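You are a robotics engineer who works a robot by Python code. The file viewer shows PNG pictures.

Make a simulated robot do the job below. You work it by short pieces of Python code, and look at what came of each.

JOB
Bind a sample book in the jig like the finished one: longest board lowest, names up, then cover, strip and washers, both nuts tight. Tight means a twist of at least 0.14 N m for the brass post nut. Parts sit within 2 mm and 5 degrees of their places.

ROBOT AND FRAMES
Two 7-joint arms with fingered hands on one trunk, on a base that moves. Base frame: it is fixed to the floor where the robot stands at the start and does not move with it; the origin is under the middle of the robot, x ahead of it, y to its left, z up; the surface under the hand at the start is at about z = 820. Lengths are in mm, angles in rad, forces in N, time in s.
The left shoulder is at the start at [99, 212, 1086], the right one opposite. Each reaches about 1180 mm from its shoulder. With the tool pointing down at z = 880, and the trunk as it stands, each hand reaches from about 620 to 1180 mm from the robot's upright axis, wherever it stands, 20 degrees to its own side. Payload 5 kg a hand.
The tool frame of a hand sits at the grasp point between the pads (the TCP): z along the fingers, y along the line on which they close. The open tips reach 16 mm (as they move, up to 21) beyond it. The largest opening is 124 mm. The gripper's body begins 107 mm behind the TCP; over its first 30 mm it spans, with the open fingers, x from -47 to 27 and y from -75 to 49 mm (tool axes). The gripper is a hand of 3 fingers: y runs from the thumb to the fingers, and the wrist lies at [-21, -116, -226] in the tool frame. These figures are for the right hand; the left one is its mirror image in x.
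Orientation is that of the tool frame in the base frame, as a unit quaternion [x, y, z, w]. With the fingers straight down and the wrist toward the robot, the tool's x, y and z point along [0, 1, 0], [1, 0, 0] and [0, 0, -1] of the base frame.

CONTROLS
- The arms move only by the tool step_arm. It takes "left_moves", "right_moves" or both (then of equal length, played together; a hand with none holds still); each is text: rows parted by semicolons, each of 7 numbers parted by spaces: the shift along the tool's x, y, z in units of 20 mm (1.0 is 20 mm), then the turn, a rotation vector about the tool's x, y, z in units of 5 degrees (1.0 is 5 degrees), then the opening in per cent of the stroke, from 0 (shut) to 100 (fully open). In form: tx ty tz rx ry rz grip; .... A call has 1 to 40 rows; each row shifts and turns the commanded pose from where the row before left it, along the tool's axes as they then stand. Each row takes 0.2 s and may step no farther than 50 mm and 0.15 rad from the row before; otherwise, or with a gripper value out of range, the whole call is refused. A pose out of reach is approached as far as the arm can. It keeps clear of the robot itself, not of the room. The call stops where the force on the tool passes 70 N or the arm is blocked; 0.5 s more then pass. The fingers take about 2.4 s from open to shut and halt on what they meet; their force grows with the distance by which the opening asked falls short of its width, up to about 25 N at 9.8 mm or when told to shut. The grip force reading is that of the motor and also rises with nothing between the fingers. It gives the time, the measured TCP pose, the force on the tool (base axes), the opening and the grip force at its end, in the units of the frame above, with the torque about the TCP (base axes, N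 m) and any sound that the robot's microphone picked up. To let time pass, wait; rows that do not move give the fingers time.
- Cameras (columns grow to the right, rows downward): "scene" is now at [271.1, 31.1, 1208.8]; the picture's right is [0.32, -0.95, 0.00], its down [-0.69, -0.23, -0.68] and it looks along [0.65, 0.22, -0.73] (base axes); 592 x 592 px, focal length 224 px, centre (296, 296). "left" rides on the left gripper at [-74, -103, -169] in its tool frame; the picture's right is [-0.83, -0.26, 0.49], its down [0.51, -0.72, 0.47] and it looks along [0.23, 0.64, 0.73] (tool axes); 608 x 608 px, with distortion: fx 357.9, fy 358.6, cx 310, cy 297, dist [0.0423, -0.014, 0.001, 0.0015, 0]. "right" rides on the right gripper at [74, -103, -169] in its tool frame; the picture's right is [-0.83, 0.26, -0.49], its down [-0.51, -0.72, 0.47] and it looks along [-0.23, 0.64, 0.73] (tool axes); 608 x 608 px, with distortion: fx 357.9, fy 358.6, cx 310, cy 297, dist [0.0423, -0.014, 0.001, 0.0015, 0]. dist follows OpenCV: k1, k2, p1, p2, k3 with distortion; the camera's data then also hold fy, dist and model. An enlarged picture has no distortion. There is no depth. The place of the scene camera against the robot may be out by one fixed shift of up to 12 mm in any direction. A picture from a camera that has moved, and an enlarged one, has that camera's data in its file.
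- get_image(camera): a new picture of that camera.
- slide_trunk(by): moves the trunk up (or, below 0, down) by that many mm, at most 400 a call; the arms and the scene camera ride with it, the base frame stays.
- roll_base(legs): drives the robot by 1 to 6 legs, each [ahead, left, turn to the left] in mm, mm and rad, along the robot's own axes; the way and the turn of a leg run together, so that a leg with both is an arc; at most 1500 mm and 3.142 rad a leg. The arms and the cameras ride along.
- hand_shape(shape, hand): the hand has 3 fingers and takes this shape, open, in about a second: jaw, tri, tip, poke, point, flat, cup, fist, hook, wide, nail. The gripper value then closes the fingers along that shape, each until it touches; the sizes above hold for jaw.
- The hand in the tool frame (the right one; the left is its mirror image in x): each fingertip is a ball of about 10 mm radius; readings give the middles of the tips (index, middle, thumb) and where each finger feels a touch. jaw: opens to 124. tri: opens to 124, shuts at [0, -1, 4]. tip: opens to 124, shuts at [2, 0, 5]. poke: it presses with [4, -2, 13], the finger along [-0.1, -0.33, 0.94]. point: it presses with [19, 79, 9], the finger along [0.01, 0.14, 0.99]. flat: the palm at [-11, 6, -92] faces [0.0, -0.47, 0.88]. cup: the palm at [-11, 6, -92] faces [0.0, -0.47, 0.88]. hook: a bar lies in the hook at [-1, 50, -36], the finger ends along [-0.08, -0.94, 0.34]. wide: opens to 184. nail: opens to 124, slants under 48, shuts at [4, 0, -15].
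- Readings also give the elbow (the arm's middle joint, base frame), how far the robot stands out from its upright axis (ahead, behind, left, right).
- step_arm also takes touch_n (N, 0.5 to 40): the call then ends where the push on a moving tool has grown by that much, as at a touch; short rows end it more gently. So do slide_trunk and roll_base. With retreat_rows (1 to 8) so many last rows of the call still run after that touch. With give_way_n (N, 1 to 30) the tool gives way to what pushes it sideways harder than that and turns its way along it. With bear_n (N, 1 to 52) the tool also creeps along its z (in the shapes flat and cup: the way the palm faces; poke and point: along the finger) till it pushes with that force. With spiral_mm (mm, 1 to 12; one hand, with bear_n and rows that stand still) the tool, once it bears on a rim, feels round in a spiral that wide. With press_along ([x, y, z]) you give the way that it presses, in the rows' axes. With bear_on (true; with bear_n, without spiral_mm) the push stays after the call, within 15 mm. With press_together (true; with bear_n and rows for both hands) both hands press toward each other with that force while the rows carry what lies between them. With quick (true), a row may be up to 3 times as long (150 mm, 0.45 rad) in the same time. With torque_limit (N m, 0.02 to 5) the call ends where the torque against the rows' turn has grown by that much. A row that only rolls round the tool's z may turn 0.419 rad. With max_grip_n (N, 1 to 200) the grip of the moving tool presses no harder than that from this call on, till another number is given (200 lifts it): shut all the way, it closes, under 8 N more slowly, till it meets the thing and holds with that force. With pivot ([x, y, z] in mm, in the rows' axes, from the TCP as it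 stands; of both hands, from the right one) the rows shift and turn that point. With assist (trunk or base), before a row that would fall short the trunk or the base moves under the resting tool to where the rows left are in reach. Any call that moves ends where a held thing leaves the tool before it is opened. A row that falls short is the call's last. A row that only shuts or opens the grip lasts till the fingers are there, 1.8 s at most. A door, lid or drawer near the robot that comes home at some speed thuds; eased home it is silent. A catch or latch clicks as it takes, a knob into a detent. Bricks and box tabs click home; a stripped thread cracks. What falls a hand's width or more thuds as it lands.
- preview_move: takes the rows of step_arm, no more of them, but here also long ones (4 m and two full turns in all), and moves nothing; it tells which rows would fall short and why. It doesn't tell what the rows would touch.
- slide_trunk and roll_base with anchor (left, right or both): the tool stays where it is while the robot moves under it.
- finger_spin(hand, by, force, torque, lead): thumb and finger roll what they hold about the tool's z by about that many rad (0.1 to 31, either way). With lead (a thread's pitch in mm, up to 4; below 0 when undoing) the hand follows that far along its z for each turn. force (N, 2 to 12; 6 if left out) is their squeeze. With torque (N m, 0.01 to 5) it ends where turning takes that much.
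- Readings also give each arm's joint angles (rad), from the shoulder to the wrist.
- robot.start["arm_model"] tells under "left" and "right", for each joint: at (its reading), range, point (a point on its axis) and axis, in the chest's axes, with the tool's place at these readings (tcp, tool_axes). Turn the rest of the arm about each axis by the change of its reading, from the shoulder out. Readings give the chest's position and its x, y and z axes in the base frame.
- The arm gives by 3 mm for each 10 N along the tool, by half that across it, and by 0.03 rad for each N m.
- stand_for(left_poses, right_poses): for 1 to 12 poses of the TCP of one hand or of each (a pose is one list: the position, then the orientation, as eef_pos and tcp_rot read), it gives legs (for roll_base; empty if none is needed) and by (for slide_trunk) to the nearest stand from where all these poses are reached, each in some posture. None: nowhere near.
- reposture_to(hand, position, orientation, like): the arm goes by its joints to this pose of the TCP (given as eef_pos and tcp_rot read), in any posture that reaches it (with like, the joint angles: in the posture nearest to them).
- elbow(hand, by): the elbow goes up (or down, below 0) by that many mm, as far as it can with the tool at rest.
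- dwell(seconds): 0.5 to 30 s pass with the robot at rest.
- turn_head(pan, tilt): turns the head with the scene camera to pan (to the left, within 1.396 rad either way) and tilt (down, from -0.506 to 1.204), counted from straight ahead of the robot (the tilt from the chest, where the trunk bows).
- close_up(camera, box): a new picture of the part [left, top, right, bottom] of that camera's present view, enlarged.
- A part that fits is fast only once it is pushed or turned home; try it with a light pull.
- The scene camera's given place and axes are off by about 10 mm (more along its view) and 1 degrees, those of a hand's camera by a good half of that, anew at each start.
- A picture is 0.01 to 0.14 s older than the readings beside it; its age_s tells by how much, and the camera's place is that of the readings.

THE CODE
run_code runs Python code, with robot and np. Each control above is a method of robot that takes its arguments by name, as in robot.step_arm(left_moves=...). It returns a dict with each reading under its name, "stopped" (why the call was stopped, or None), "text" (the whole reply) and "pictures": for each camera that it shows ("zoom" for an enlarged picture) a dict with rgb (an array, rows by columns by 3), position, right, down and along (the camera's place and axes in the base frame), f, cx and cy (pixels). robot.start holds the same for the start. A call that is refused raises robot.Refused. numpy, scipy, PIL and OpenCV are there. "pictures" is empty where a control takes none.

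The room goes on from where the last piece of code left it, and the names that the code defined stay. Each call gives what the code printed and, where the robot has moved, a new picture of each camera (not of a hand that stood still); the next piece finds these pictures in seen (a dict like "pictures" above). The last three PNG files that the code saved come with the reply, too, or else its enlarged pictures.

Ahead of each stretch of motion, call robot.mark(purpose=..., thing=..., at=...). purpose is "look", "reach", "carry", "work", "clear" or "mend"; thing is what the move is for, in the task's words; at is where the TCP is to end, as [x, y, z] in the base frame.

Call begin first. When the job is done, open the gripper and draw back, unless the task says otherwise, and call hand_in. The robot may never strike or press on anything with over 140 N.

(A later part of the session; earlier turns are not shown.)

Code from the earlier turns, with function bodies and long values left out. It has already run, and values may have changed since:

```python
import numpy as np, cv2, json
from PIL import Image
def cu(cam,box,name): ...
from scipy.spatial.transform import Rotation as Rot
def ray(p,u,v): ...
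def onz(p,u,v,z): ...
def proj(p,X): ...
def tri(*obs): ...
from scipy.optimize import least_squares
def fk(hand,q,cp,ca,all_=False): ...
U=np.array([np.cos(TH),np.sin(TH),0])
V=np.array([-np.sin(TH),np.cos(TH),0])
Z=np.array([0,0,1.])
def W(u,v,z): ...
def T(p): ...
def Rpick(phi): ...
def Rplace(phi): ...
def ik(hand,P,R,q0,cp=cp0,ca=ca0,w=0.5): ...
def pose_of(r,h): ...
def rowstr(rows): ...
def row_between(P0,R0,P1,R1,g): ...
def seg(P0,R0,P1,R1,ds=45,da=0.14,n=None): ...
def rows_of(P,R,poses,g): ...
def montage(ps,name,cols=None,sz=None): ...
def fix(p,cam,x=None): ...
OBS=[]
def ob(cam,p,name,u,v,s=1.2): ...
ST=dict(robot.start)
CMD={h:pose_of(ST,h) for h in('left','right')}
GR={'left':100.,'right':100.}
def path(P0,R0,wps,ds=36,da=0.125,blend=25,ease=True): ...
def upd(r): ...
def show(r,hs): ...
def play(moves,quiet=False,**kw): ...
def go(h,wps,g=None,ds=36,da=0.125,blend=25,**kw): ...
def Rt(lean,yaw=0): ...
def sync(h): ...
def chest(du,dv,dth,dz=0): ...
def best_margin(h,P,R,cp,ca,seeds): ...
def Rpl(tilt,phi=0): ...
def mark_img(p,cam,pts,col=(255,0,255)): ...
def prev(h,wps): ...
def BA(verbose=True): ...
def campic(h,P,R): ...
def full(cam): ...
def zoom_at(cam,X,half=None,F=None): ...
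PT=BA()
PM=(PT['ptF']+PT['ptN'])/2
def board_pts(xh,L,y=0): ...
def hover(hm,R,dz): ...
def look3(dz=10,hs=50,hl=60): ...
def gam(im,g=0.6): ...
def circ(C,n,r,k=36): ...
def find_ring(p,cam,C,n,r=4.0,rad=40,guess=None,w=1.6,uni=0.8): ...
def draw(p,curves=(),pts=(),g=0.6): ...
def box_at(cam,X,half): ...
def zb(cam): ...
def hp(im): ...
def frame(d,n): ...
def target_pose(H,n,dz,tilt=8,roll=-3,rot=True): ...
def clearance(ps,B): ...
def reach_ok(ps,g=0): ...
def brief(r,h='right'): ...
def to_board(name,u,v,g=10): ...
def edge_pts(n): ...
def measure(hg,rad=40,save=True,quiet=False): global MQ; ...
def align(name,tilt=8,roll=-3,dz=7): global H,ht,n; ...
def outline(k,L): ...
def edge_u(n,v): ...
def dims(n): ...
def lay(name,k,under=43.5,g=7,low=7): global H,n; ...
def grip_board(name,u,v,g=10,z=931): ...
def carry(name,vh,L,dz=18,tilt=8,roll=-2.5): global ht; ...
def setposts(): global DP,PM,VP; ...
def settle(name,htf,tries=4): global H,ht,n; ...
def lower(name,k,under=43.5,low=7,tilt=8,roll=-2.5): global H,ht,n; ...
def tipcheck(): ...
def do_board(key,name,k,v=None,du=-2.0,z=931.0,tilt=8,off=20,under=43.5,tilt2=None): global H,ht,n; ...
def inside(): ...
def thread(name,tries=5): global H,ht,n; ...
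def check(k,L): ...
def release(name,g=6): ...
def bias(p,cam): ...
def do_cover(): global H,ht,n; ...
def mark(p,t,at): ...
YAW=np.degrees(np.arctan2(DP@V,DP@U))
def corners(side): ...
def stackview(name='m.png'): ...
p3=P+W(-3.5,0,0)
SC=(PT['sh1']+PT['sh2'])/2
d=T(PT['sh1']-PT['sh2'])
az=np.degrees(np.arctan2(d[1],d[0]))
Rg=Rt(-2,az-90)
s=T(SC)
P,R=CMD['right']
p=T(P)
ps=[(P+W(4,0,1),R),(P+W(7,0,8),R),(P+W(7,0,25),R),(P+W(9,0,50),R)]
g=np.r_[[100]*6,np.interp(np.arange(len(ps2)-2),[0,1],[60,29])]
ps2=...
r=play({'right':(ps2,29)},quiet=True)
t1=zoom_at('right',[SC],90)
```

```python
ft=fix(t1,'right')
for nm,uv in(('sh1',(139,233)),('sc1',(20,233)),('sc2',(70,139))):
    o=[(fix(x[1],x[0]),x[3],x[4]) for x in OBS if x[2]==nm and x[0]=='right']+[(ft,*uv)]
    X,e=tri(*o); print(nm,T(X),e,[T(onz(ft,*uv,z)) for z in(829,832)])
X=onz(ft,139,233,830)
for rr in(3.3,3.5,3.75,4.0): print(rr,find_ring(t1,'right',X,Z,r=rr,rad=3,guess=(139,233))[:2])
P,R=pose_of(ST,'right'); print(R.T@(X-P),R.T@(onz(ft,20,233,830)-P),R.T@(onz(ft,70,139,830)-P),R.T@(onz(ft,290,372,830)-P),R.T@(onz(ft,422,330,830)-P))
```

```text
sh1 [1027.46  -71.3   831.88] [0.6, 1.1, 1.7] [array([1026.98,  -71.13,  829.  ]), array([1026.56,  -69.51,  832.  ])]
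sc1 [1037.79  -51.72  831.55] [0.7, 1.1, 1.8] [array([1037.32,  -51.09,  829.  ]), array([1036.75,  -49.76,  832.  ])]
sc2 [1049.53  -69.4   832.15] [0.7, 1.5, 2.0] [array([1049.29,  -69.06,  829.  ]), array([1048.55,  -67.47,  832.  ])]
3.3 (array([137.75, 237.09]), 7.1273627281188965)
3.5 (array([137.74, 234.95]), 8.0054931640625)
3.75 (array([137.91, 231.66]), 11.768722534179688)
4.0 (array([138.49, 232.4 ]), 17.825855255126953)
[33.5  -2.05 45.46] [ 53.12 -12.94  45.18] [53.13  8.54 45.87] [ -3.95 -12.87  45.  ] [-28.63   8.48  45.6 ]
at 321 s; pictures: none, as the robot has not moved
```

```python
sync('right'); P,R=CMD['right']; off=R@np.array([-1.5,-2.2+45.5*np.tan(np.radians(2))*0,0]); c=X-(R@np.array([35,0,0])); print(T(c),T(P))
p1=np.r_[c[:2],850]; p2=np.r_[c[:2],833]
r=play({'right':(seg(P,R,p1,R,n=3)+seg(p1,R,p2,R,n=6),29)},quiet=True,touch_n=3); brief(r)
sync('right'); P,R=CMD['right']
r=play({'right':([(P+Z*0.7,R)],0)},quiet=True,max_grip_n=12); brief(r); print(r['right_fingertips'])
t1=zoom_at('right',[SC],90); Image.fromarray(t1['rgb']).save('a.png')
```

```text
[997.63 -89.87 830.  ] [999.16 -89.73 875.4 ]
right uvz [997.21 -90.88 836.5 ] err [-0.42 -1.01  3.5 ] [ 0.35 -0.04  0.24] open 37.4 gf 0.1 F [0.6, 0.6, -0.4] Tq [0.0, 0.01, 0.05] elbow [ 502.32 -166.06 1092.9 ] q [2.211, -0.017, -1.822, 0.463, 1.124, -1.415, 1.538]
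  t 323.2 stopped: stopped in row 9 (right hand): the force on the tool changed by as much as was asked; the commanded pose now lies on the row's line, as far along as the tool got ["right joints allow a turn about the tool's z of: [0.0, -1.92]", "stopped in row 9 (right hand): the force on the tool changed by as much as was asked; the commanded pose now lies on the row's line, as far along as the tool got"]
  resync right
  at [997.21 -90.88 836.5 ] open 37.4 gf 0.1 F [0.6, 0.6, -0.4] touch None q6 -1.415 []
  at [996.43 -91.5  838.5 ] open 14.1 gf 4.5 F [0.4, -0.1, 1.2] touch [[9.1, 8.1, 10.4], [-16.0, 7.0, 10.8], [0.5, -14.0, 10.1]] q6 -1.417 []
[[9.2, 13.8, 4.6], [-15.9, 13.5, 5.2], [0.4, -20.2, 2.8]]
at 325 s; pictures: scene, right, a.png
```

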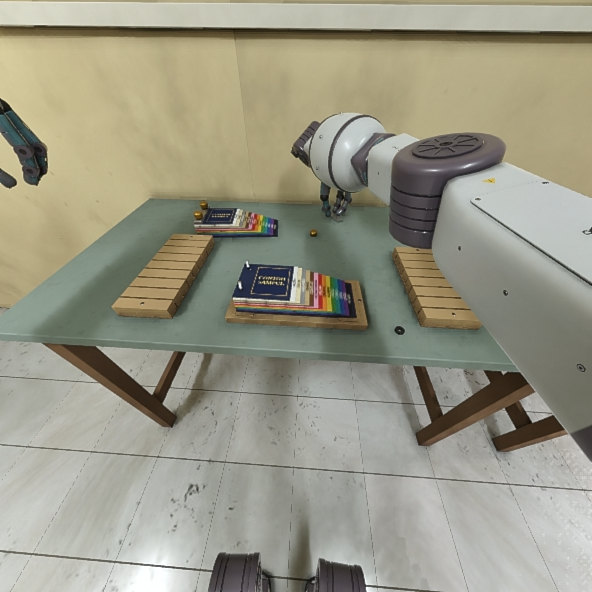

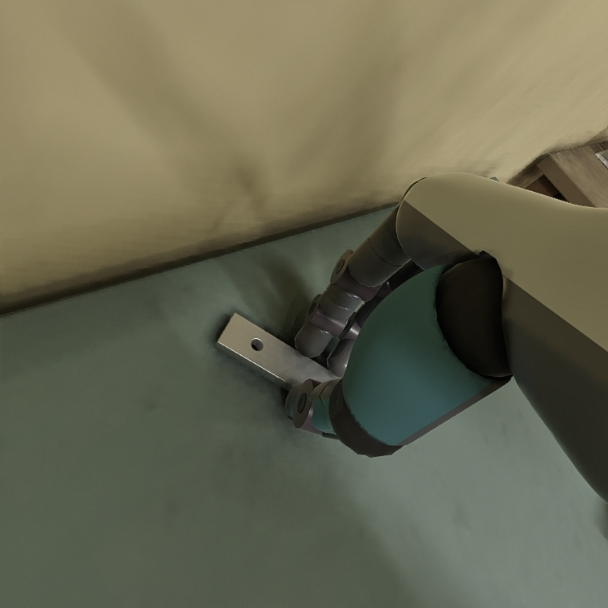

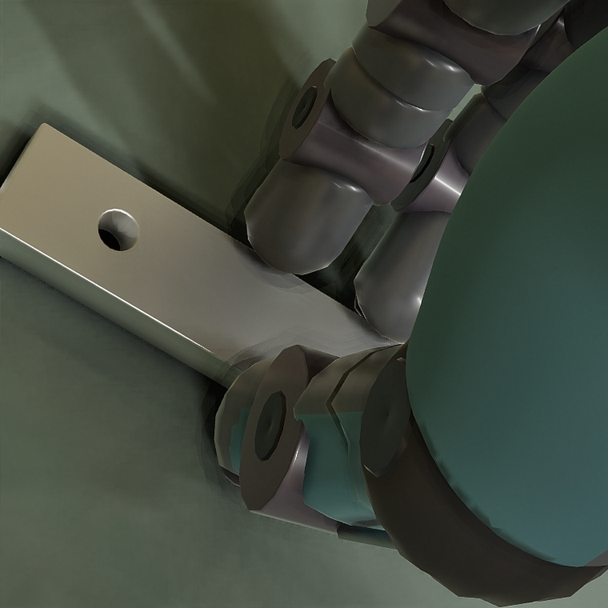

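```python
sync('right'); P,R=CMD['right']; mark('mend','strip',P-Z*3)
R1=R@Rot.from_rotvec([np.radians(-1.5),0,0]).as_matrix(); print(T(R[:,1]),T(R1[:,1]))
if R1[2,1]<R[2,1]: R1=R@Rot.from_rotvec([np.radians(1.5),0,0]).as_matrix()
p1=P+R@np.array([0,-2.5,0]); p1[2]=P[2]
r=play({'right':([(p1,R1),(p1-Z*1.5,R1)],22)},quiet=True); brief(r)
sync('right'); P,R=CMD['right']
r=play({'right':([(P,R)]*3,22)},quiet=True,bear_n=4); brief(r); print(r['right_fingertips'])
P,R=CMD['right']
r=play({'right':([(P,R)]*4,0)},quiet=True,bear_n=4,max_grip_n=12); brief(r); print(r['right_fingertips'])
t1=zoom_at('right',[SC],90); Image.fromarray(t1['rgb']).save('a.png')
```

```text
[ 0.55 -0.83  0.03] [ 0.55 -0.83  0.06]
  at [995.13 -89.72 836.9 ] open 20.8 gf 0.0 F [0.3, -0.1, 0.2] touch [None, None, [5.4, -27.8, 16.0]] q6 -1.424 []
  resync right
  at [994.94 -89.67 837.7 ] open 28.3 gf 0.0 F [0.3, -1.0, 5.6] touch [None, None, [5.1, -28.7, 15.2]] q6 -1.426 []
[[8.3, 24.2, 5.4], [-15.4, 23.8, 4.9], [-0.1, -25.3, 4.4]]
  resync right
  at [994.99 -89.06 839.3 ] open 10.3 gf 5.4 F [-0.2, 0.6, 5.2] touch [[9.2, 9.8, 10.8], [-14.8, 9.0, 11.1], [-0.5, -12.6, 10.0]] q6 -1.428 []
[[8.3, 14.6, 4.9], [-14.4, 14.3, 4.0], [0.3, -19.3, 4.5]]
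at 328 s; pictures: scene, right, a.png
```

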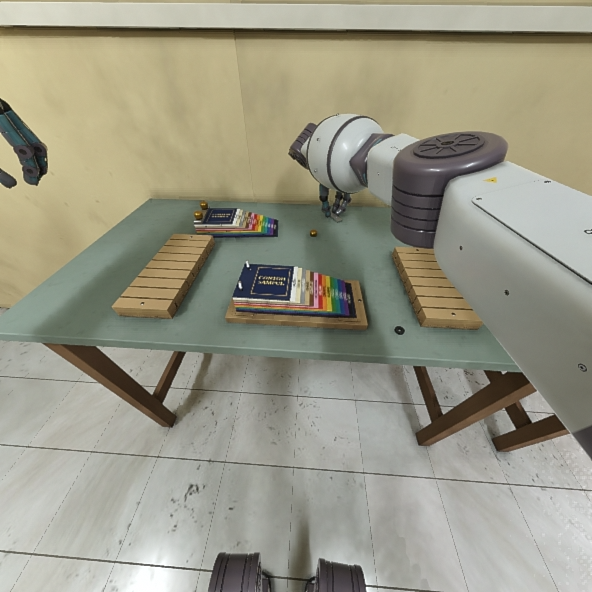

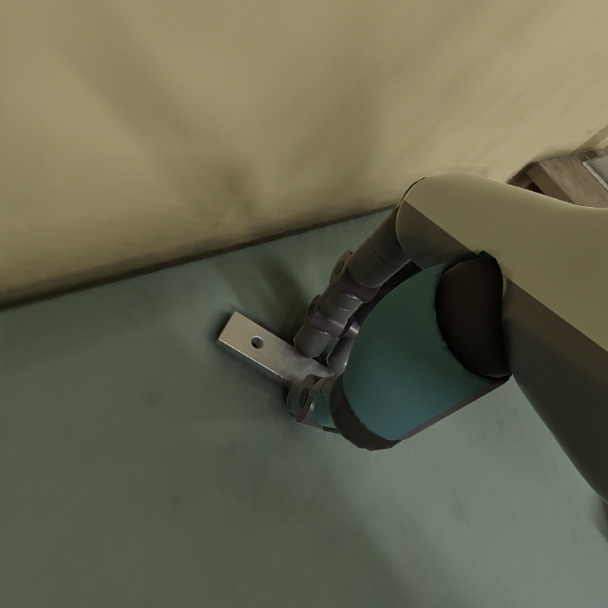

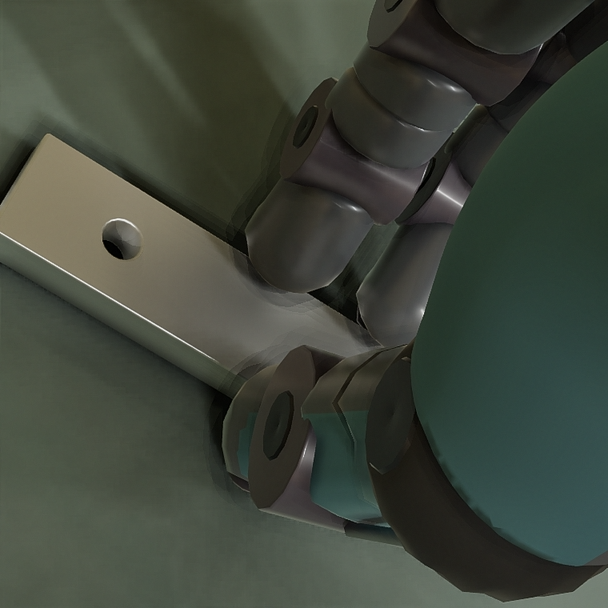

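```python
sync('right'); P,R=CMD['right']; Rg=Rt(0,az-90); up=np.r_[P[:2],862]
mark('mend','strip',up)
r=play({'right':([(P+Z*1,R)]+seg(P+Z*1,R,up,Rg,n=3),30)},quiet=True); brief(r)
r=upd(robot.hand_shape(shape='nail',hand='right')); GR['right']=100; print(r['right_fingertips'],r['right_opening'])
r=play({'right':([CMD['right']],26)},quiet=True,max_grip_n=5); brief(r); print(r['right_fingertips'])
t1=zoom_at('right',[SC],110); Image.fromarray(t1['rgb']).save('a.png')
t2=zoom_at('left',[SC+Z*20],51); Image.fromarray(t2['rgb']).save('b.png')
```

```text
at [995.43 -89.38 859.9 ] open 31.7 gf 0.0 F [-1.6, -0.4, 0.2] touch None q6 -1.447 []
[[1.0, 71.3, 2.5], [-12.8, -4.5, -51.9], [-0.1, -71.3, 3.2]] 119.5
  at [995.48 -89.19 859.5 ] open 32.7 gf 0.0 F [0.8, 0.1, -0.1] touch None q6 -1.445 []
[[4.3, 26.3, -14.2], [-13.5, -3.3, -56.9], [3.1, -27.2, -16.4]]
at 333 s; pictures: scene, right, a.png, b.png
```

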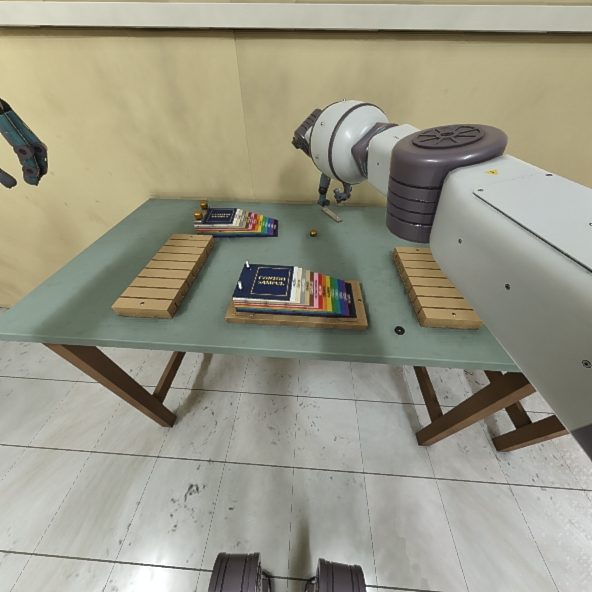

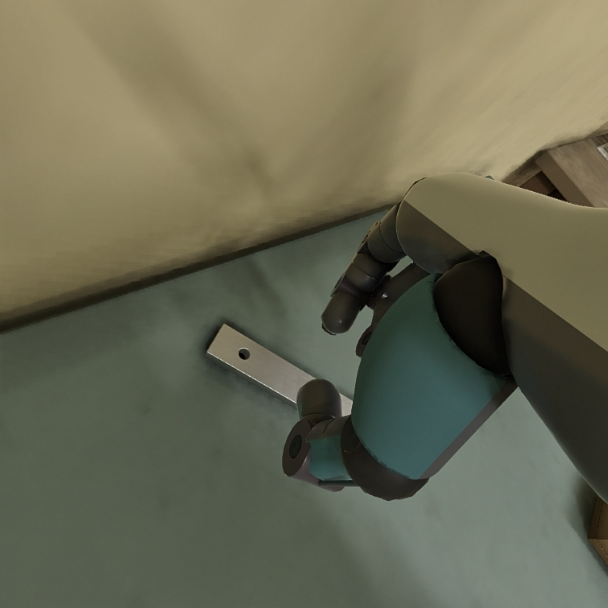

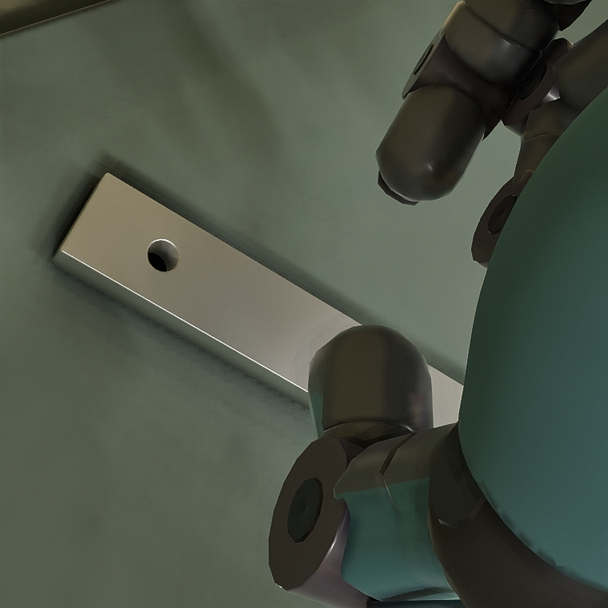

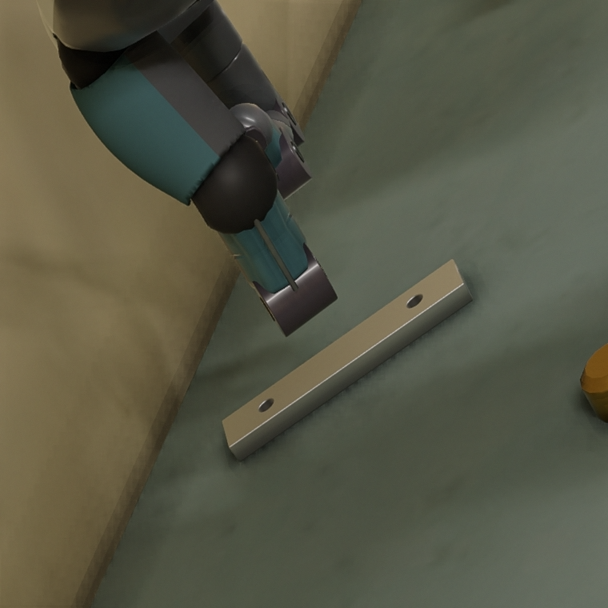

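```python
ft=fix(t1,'right'); zt=828.8
A=onz(ft,57,251,zt);B=onz(ft,107,173,zt);A2=onz(ft,309,394,zt);B2=onz(ft,462,385,zt);X=onz(ft,163,255,zt)
d=((A-A2)/np.linalg.norm(A-A2)+(B-B2)/np.linalg.norm(B-B2))/2; c=X-35.1*d; az=np.degrees(np.arctan2(d@V,d@U)); print(T(c),az,np.linalg.norm(A-B))
Rg=Rt(0,az-90); sync('right'); P,R=CMD['right']; tc=c-Rg@np.array([3.7,-0.5,0])
p1=np.r_[tc[:2],830]; p2=np.r_[tc[:2],814]
mark('reach','strip',p2)
r=play({'right':(seg(P,R,p1,Rg,n=3)+seg(p1,Rg,p2,Rg,n=5),26)},quiet=True,touch_n=2.5); brief(r)
sync('right'); P,R=CMD['right']
r=play({'right':([(P,R)]*2,26)},quiet=True,bear_n=3); brief(r); print(r['right_fingertips'])
P,R=CMD['right']
r=play({'right':([(P,R)]*5,0)},quiet=True,bear_n=3,max_grip_n=5); brief(r); print(r['right_fingertips'])
t1=zoom_at('right',[c],90); Image.fromarray(t1['rgb']).save('a.png')
```

```text
[995.23 -87.49 828.8 ] 31.433765428009824 22.079062757746453
right uvz [992.46 -90.89 815.5 ] err [ 0.12 -1.04  1.5 ] [-0.13  0.1   0.22] open 32.2 gf 0.0 F [0.2, 0.3, 0.5] Tq [0.01, 0.0, -0.01] elbow [ 500.59 -151.98 1078.8 ] q [2.175, -0.04, -1.777, 0.4, 1.105, -1.424, 1.534]
  t 336.2 stopped: stopped in row 8 (right hand): the force on the tool changed by as much as was asked; the commanded pose now lies on the row's line, as far along as the tool got ["right joints allow a turn about the tool's z of: [0.0, -1.92]", "stopped in row 8 (right hand): the force on the tool changed by as much as was asked; the commanded pose now lies on the row's line, as far along as the tool got"]
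  resync right
  at [992.46 -90.89 815.5 ] open 32.2 gf 0.0 F [0.2, 0.3, 0.5] touch [[8.9, 20.1, -5.1], None, None] q6 -1.424 []
  resync right
  at [992.43 -90.57 815.9 ] open 31.6 gf 0.0 F [0.5, 0.7, 2.9] touch [[8.5, 21.5, -4.1], None, None] q6 -1.424 []
[[3.4, 25.9, -14.1], [-13.5, -3.3, -56.9], [3.3, -27.5, -17.0]]
  resync right
  at [992.96 -91.33 814.  ] open 17.2 gf 4.9 F [0.5, 0.0, 2.4] touch [[6.2, 10.2, -12.0], None, [3.7, -12.8, -12.7]] q6 -1.424 []
[[5.3, 16.9, -15.7], [-12.6, -3.8, -68.0], [3.1, -20.9, -17.0]]
at 339 s; pictures: scene, right, a.png
```

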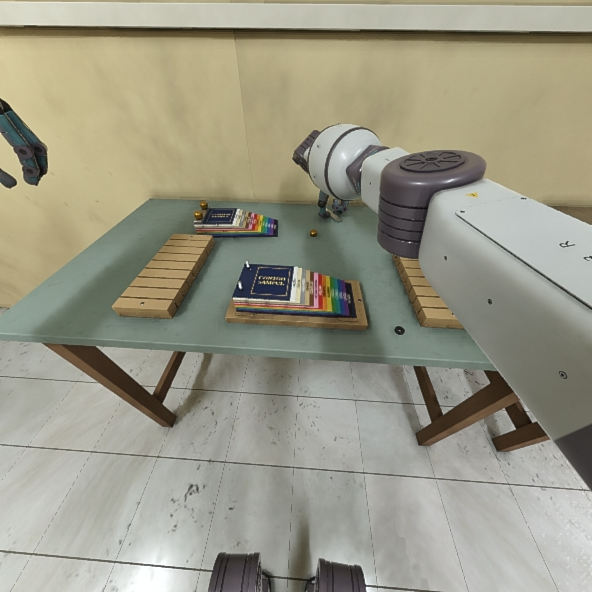

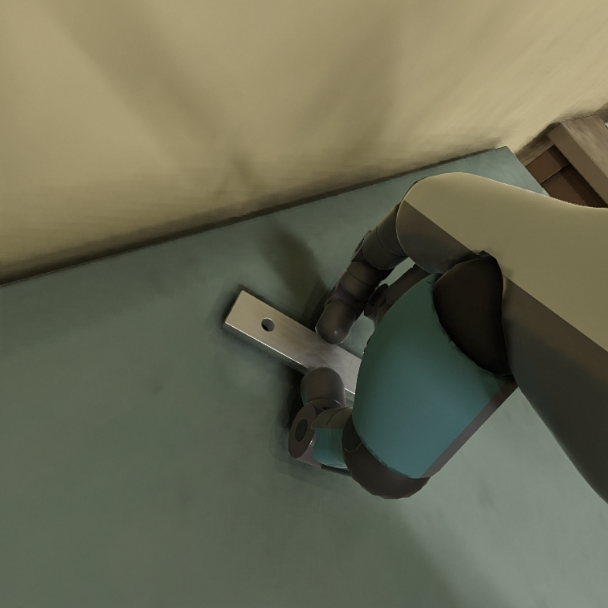

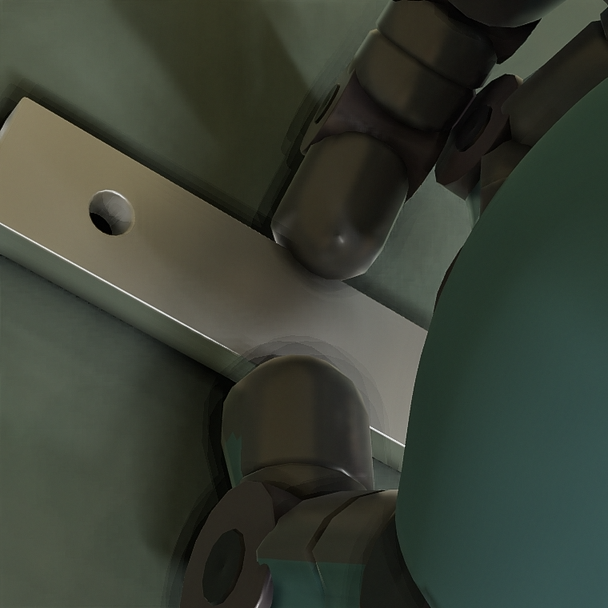

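```python
sync('right'); P,R=CMD['right']
mark('carry','strip',P+Z*24)
r=play({'right':([(P+Z*d_,R) for d_ in(4,10,17,24)],0)},quiet=True); brief(r); print(r['right_fingertips'])
t1=zoom_at('right',[c+Z*24],100); t2=zoom_at('left',[c+Z*20],51); montage([t1,t2],'m.png')
```

```text
at [992.24 -90.52 835.  ] open 15.4 gf 5.4 F [-0.2, -0.3, -0.5] touch [[-0.8, 9.3, -7.1], None, [-2.5, -13.2, -6.1]] q6 -1.45 []
[[4.9, 16.6, -15.0], [-13.7, -2.6, -69.6], [3.4, -19.1, -15.9]]
at 340 s; pictures: scene, right, m.png
```

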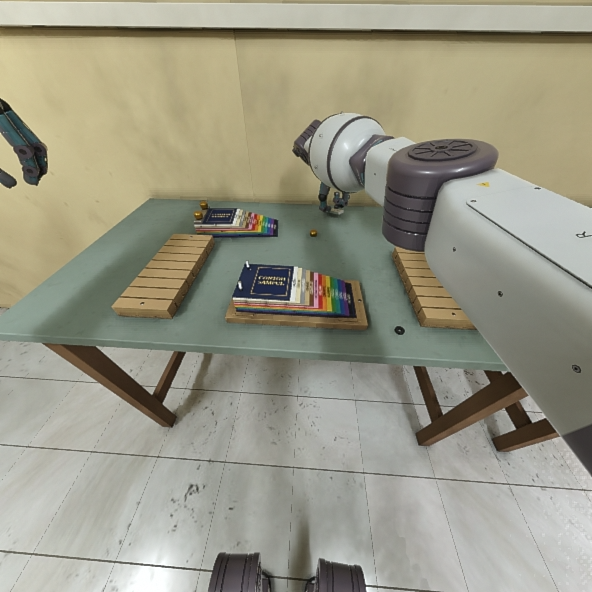

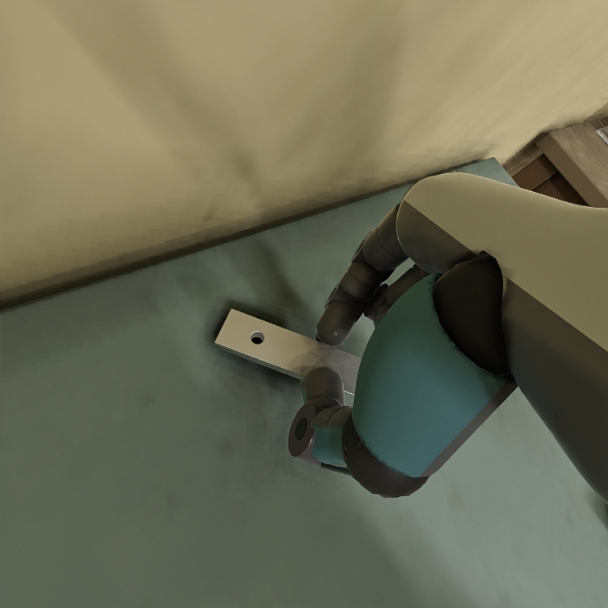

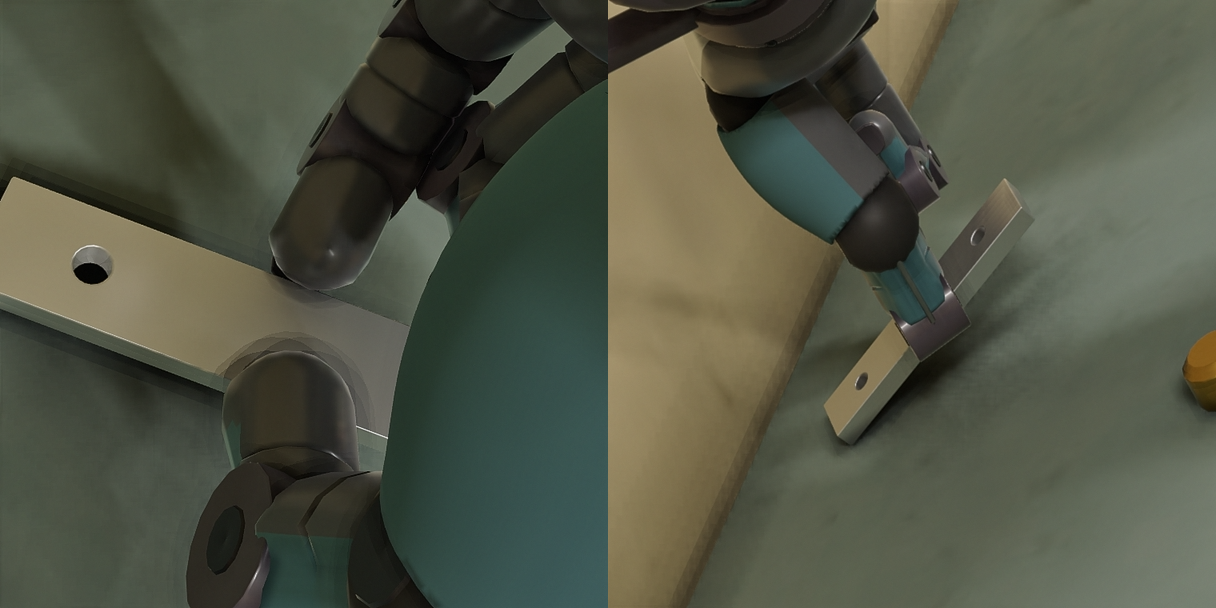

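```python
sync('right'); P,R=CMD['right']; mark('mend','strip',np.r_[P[:2],814])
p1=np.r_[P[:2],820.5]
r=play({'right':(seg(P,R,p1,R,n=4),0)},quiet=True,touch_n=3); brief(r)
sync('right'); P,R=CMD['right']
r=play({'right':([(P,R)],25)},quiet=True); brief(r)
t1=zoom_at('right',[c],100); t2=zoom_at('left',[c+Z*5],51); montage([t1,t2],'m.png')
P,R=pose_of(ST,'right'); ft=fix(t1,'right'); x=find_ring(t1,'right',c+35.1*d,Z,rad=40); print(x[:2],R.T@(onz(ft,*x[0],828.8)-P),r['right_fingertips'])
```

```text
at [992.52 -89.46 822.5 ] open 15.3 gf 5.3 F [0.0, 0.4, -0.8] touch [[0.0, 9.6, -7.3], None, [-0.8, -13.9, -6.1]] q6 -1.435 []
  at [992.51 -89.87 822.7 ] open 30.8 gf 0.1 F [0.6, 0.6, -0.7] touch None q6 -1.435 []
(array([130.05, 221.5 ]), 11.261241912841797) [39.65 -3.26 -6.2 ] [[4.0, 24.0, -15.0], [-12.8, -5.1, -56.8], [3.0, -25.5, -16.1]]
at 343 s; pictures: scene, right, m.png
```

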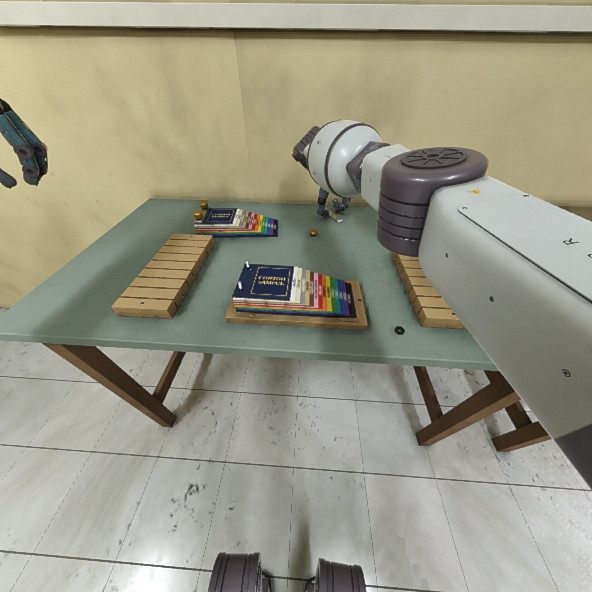

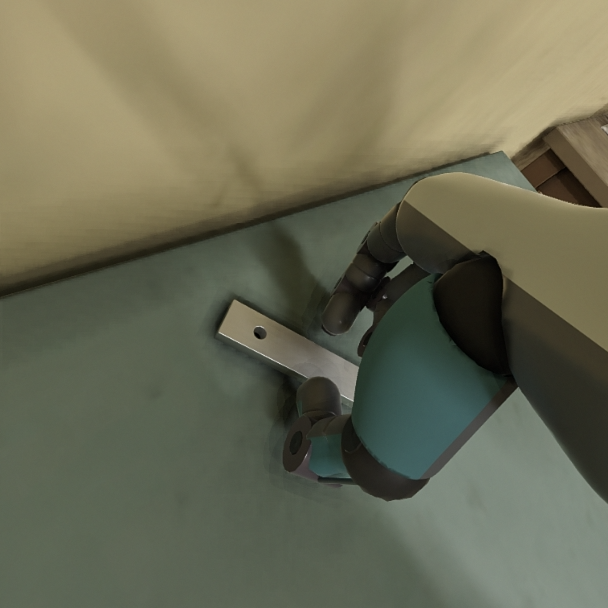

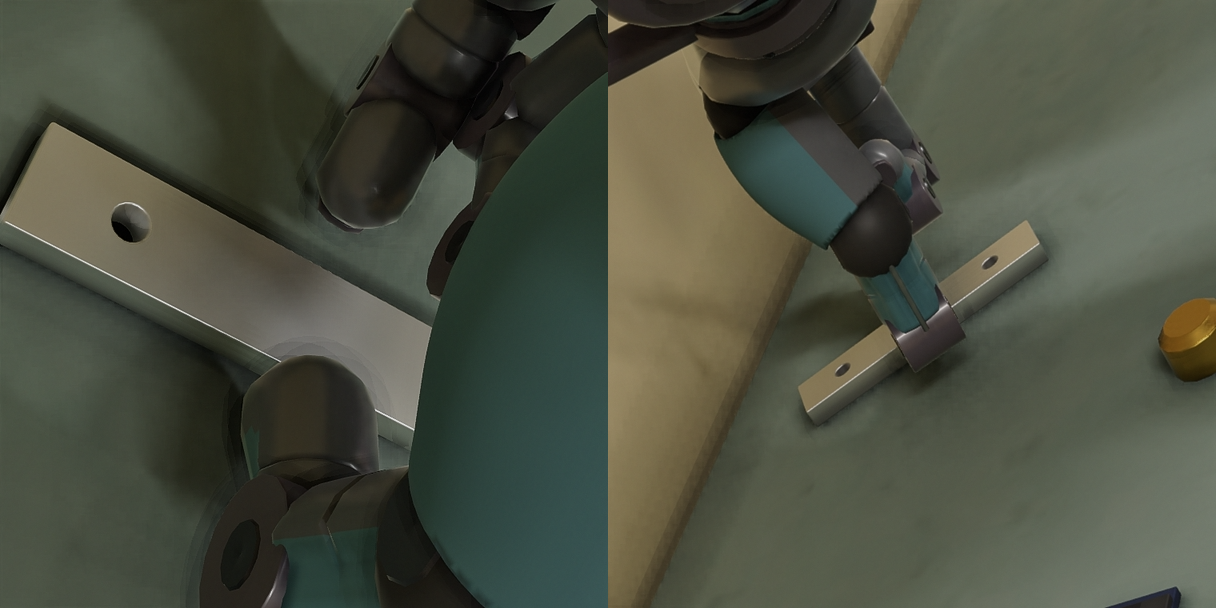

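```python
sync('right'); P,R=CMD['right']; Rg=Rt(-1.5,az-90); p1=P+R@np.array([0.8,-1.8,0]); p2=np.r_[p1[:2],814.5]
r=play({'right':(seg(P,R,p2,Rg,n=3),25)},quiet=True,touch_n=4); brief(r)
sync('right'); P,R=CMD['right']
r=play({'right':([(P,R)]*2,25)},quiet=True,bear_n=6); brief(r); print(r['right_fingertips'])
P,R=CMD['right']
r=play({'right':([(P,R)]*6,0)},quiet=True,bear_n=6,max_grip_n=14); brief(r); print(r['right_fingertips'])
t1=zoom_at('right',[c],100); t2=zoom_at('left',[c+Z*5],51); montage([t1,t2],'m.png')
```

```text
at [990.26 -87.01 814.6 ] open 31.0 gf 0.0 F [0.9, 1.0, 2.1] touch [[8.7, 20.3, -4.6], None, [3.3, -26.7, -6.8]] q6 -1.433 []
  resync right
  at [990.18 -86.89 814.3 ] open 31.3 gf 0.0 F [1.3, 1.2, 5.5] touch [[9.3, 20.4, -5.3], None, [1.9, -27.1, -6.1]] q6 -1.431 []
[[4.0, 24.0, -15.0], [-13.3, -4.1, -58.2], [1.6, -26.1, -17.8]]
  resync right
  at [990.92 -88.84 814.7 ] open 17.4 gf 13.9 F [0.2, -0.9, 5.8] touch [[3.7, 10.5, -8.4], None, [1.0, -12.6, -11.1]] q6 -1.431 []
[[5.2, 17.7, -14.8], [-13.9, -4.0, -65.1], [3.8, -20.8, -17.1]]
at 347 s; pictures: scene, right, m.png
```

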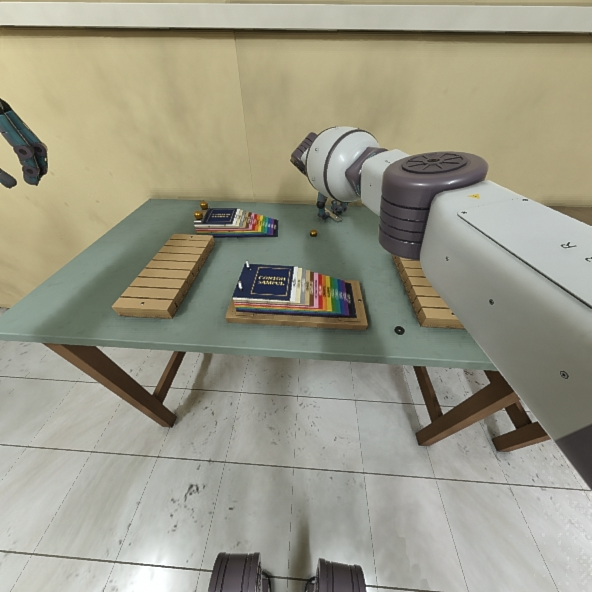

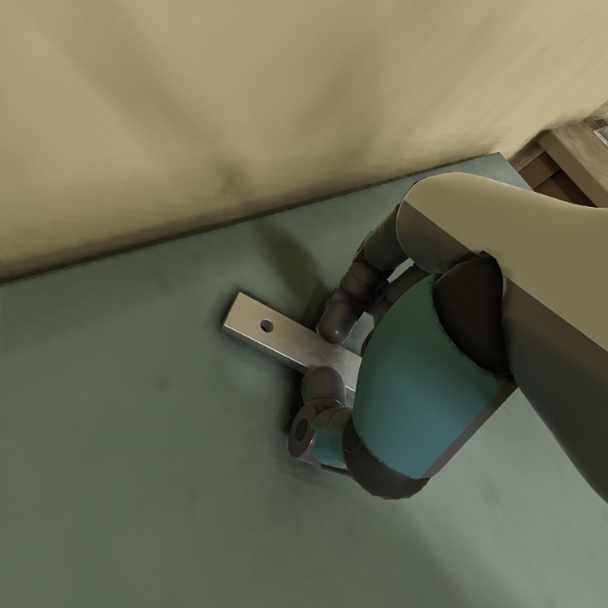

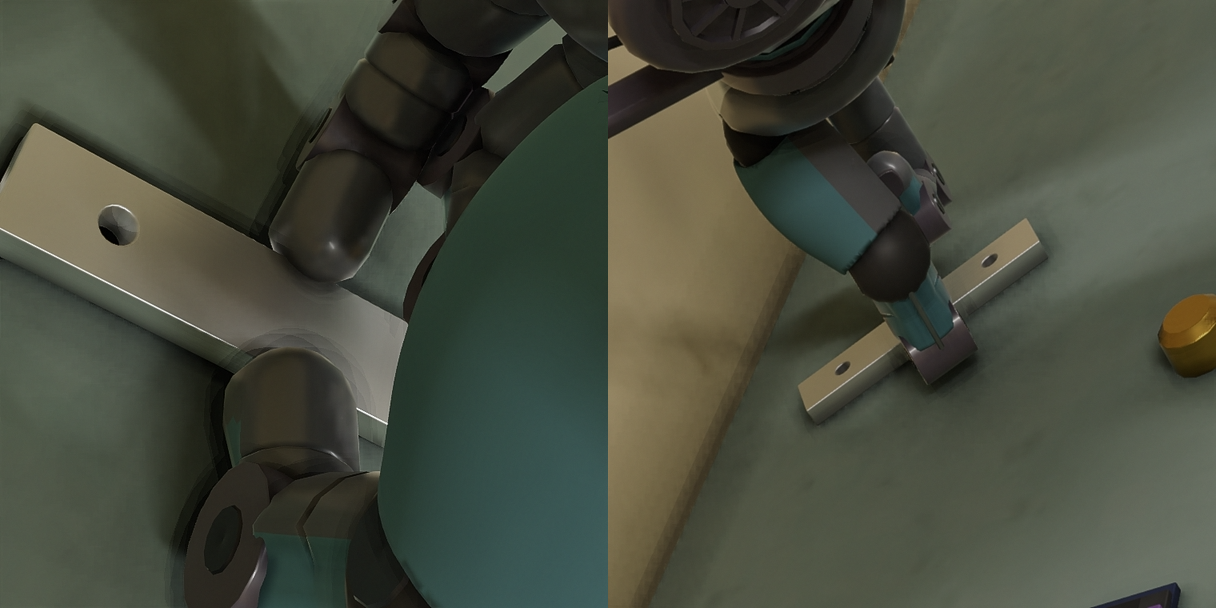

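```python
sync('right'); P,R=CMD['right']
mark('carry','strip',P+Z*22)
r=play({'right':([(P+Z*d_,R) for d_ in(4,10,16,22)],0)},quiet=True); brief(r); print(r['right_fingertips'])
t1=zoom_at('right',[c+Z*20],100); t2=zoom_at('left',[c+Z*20],51); montage([t1,t2],'m.png')
```

```text
resync right
  at [990.95 -88.33 832.6 ] open 15.1 gf 13.8 F [-0.4, -0.3, -0.7] touch [[1.5, 8.4, -10.0], None, [0.8, -13.3, -11.3]] q6 -1.473 []
[[4.7, 15.5, -14.4], [-12.8, -2.6, -70.8], [3.8, -20.8, -17.1]]
at 348 s; pictures: scene, right, m.png
```

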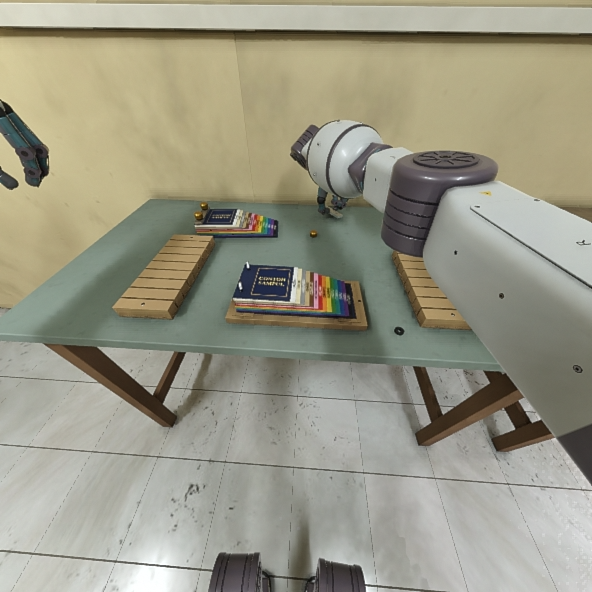

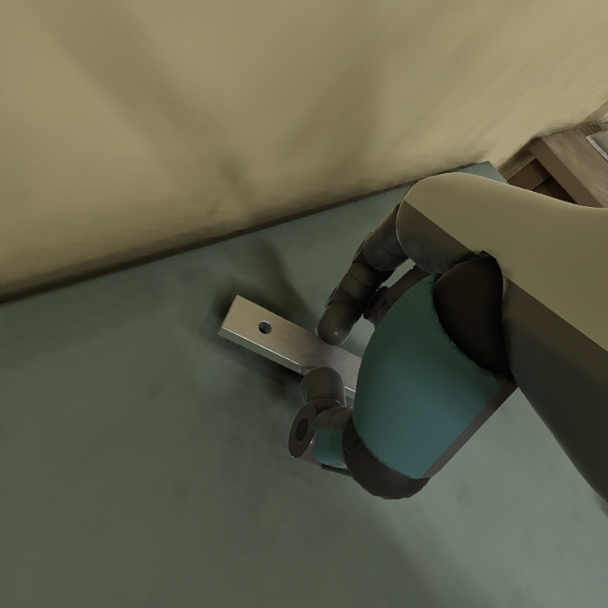

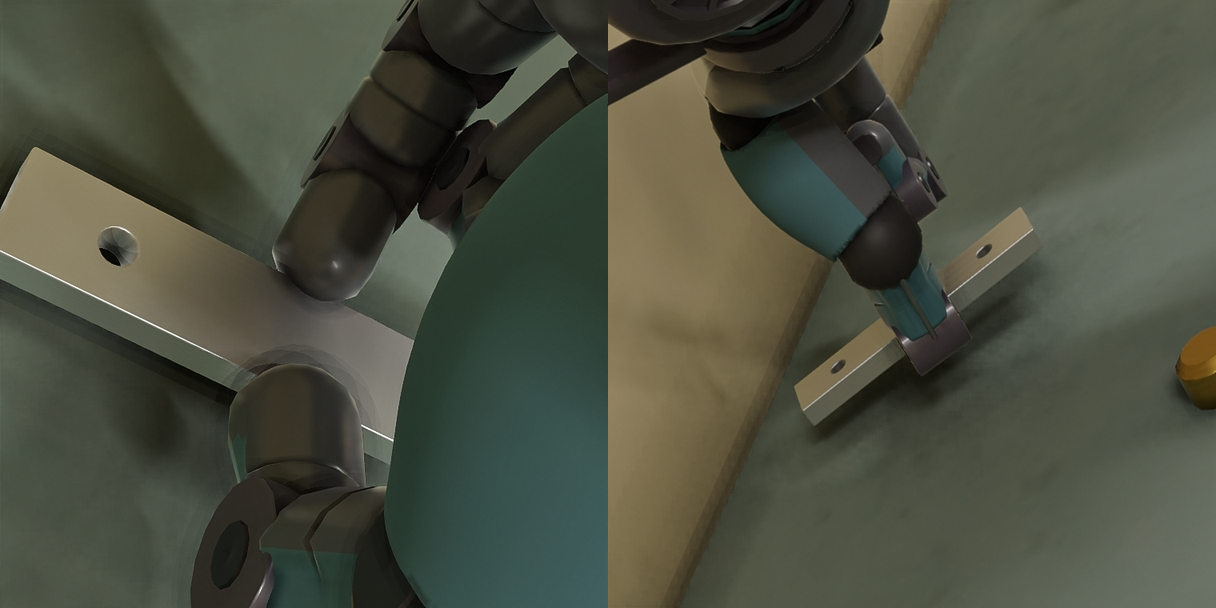

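```python
P,R=pose_of(ST,'right'); fr=fix(t1,'right'); fl=fix(t2,'left')
hx,hy,hh=55.2,11.0,35.15
ptsR=[((hh,0,0),(118,246)),((hx,hy,0),(35,147))]
linR=[((-hy,0),[(0,250),(245,374),(393,441)]),((hy,0),[(275,266),(413,340)]),((-hy,8),[(0,270),(230,391)])]
ptsL=[((hh,0,0),(230,367)),((-hh,0,0),(376,251)),((hx,hy,0),(186,387)),((hx,-hy,0),(198,411)),((hx,-hy,8),(208,427)),((-hx,hy,0),(413,207)),((-hx,-hy,0),(423,228)),((-hx,-hy,8),(435,243))]
def f(x):
    Rs_=R@Rot.from_rotvec(x[3:6]).as_matrix(); C=P+R@x[:3]; Wd=lambda m:C+np.atleast_2d(m)@Rs_.T; r_=[]
    for m,uv in ptsR: r_+=list(proj(fr,Wd(m))[0]-uv)
    for (y,z),uvs in linR:
        a_,b_=proj(fr,Wd([[-hx,y,z],[hx,y,z]])); nn=np.array([b_[1]-a_[1],a_[0]-b_[0]]); nn/=np.linalg.norm(nn); r_+=[(np.array(q)-a_)@nn for q in uvs]
    for m,uv in ptsL: r_+=list(proj(fl,Wd(m))[0]+x[6:8]-uv)
    return np.r_[r_,x[6:8]/10]
s_=least_squares(f,[4,-2,-13,0,0,0,0,0]); XS=s_.x; print(XS[:3],np.degrees(XS[3:6]),XS[6:],s_.fun.std())
RST=Rot.from_rotvec(XS[3:6]).as_matrix(); CST=XS[:3].copy()
Rd=Rt(0,90+YAW)@RST.T   # tool orientation that makes the strip level and parallel to the posts
Ph=PM+Z*(8+16)-Rd@CST; print(T(Ph),T(Rd[:,2]))
sync('right'); P,R=CMD['right']
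ps=path(P,R,[(P+Z*60,R),(W(860,-20,955),Rt(0,-5)),(Ph+W(70,-25,35),Rt(0,70)@RST.T),(Ph+Z*14,Rd),(Ph,Rd)],ds=30,da=0.12,blend=30); print(len(ps))
print(robot.preview_move(right_moves=rowstr(rows_of(*CMD['right'],ps,0)))['text'])
```

```text
[  3.89  -1.93 -12.18] [ 0.57 -3.32 -1.12] [-6.31 -4.97] 1.8902439909659075
[545.91 130.75 922.72] [-0.06  0.01 -1.  ]
26
every row is in reach
right fingertips at the last pose, as now bent (base frame): [[489.0, 280.0, 939.0], [514.0, 266.0, 994.0], [500.0, 245.0, 941.0]]
at 348 s; pictures: scene
```

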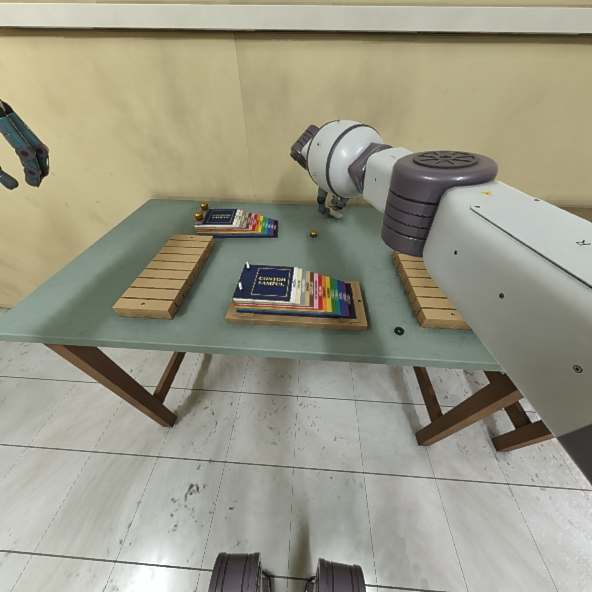

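```python
mark('carry','strip',Ph)
r=play({'right':(ps,0)},quiet=True); brief(r); print(r['right_fingertips'])
def strip_holes():
    P,R=pose_of(ST,'right'); return [P+R@(CST+RST@np.array([s_*hh,0,0])) for s_ in(-1,1)]
Hs=strip_holes()
a=zoom_at('scene',Hs,50); b=zoom_at('left',Hs,62); c3=zoom_at('right',[Hs[1]],80)
montage([mark_img(a,'scene',Hs+[PT['ptF'],PT['ptN']]),mark_img(b,'left',Hs+[PT['ptF'],PT['ptN']])],'m.png'); Image.fromarray(mark_img(c3,'right',Hs+[PT['ptF'],PT['ptN']])).save('a.png')
```

```text
at [547.93 132.12 924.8 ] open 15.1 gf 13.7 F [-0.5, 0.4, -0.6] touch [[0.9, 8.9, -8.9], None, [0.8, -13.0, -10.8]] q6 -1.117 []
[[5.9, 16.2, -15.4], [-12.8, -2.6, -70.8], [3.0, -20.7, -17.2]]
at 354 s; pictures: scene, right, m.png, a.png
```

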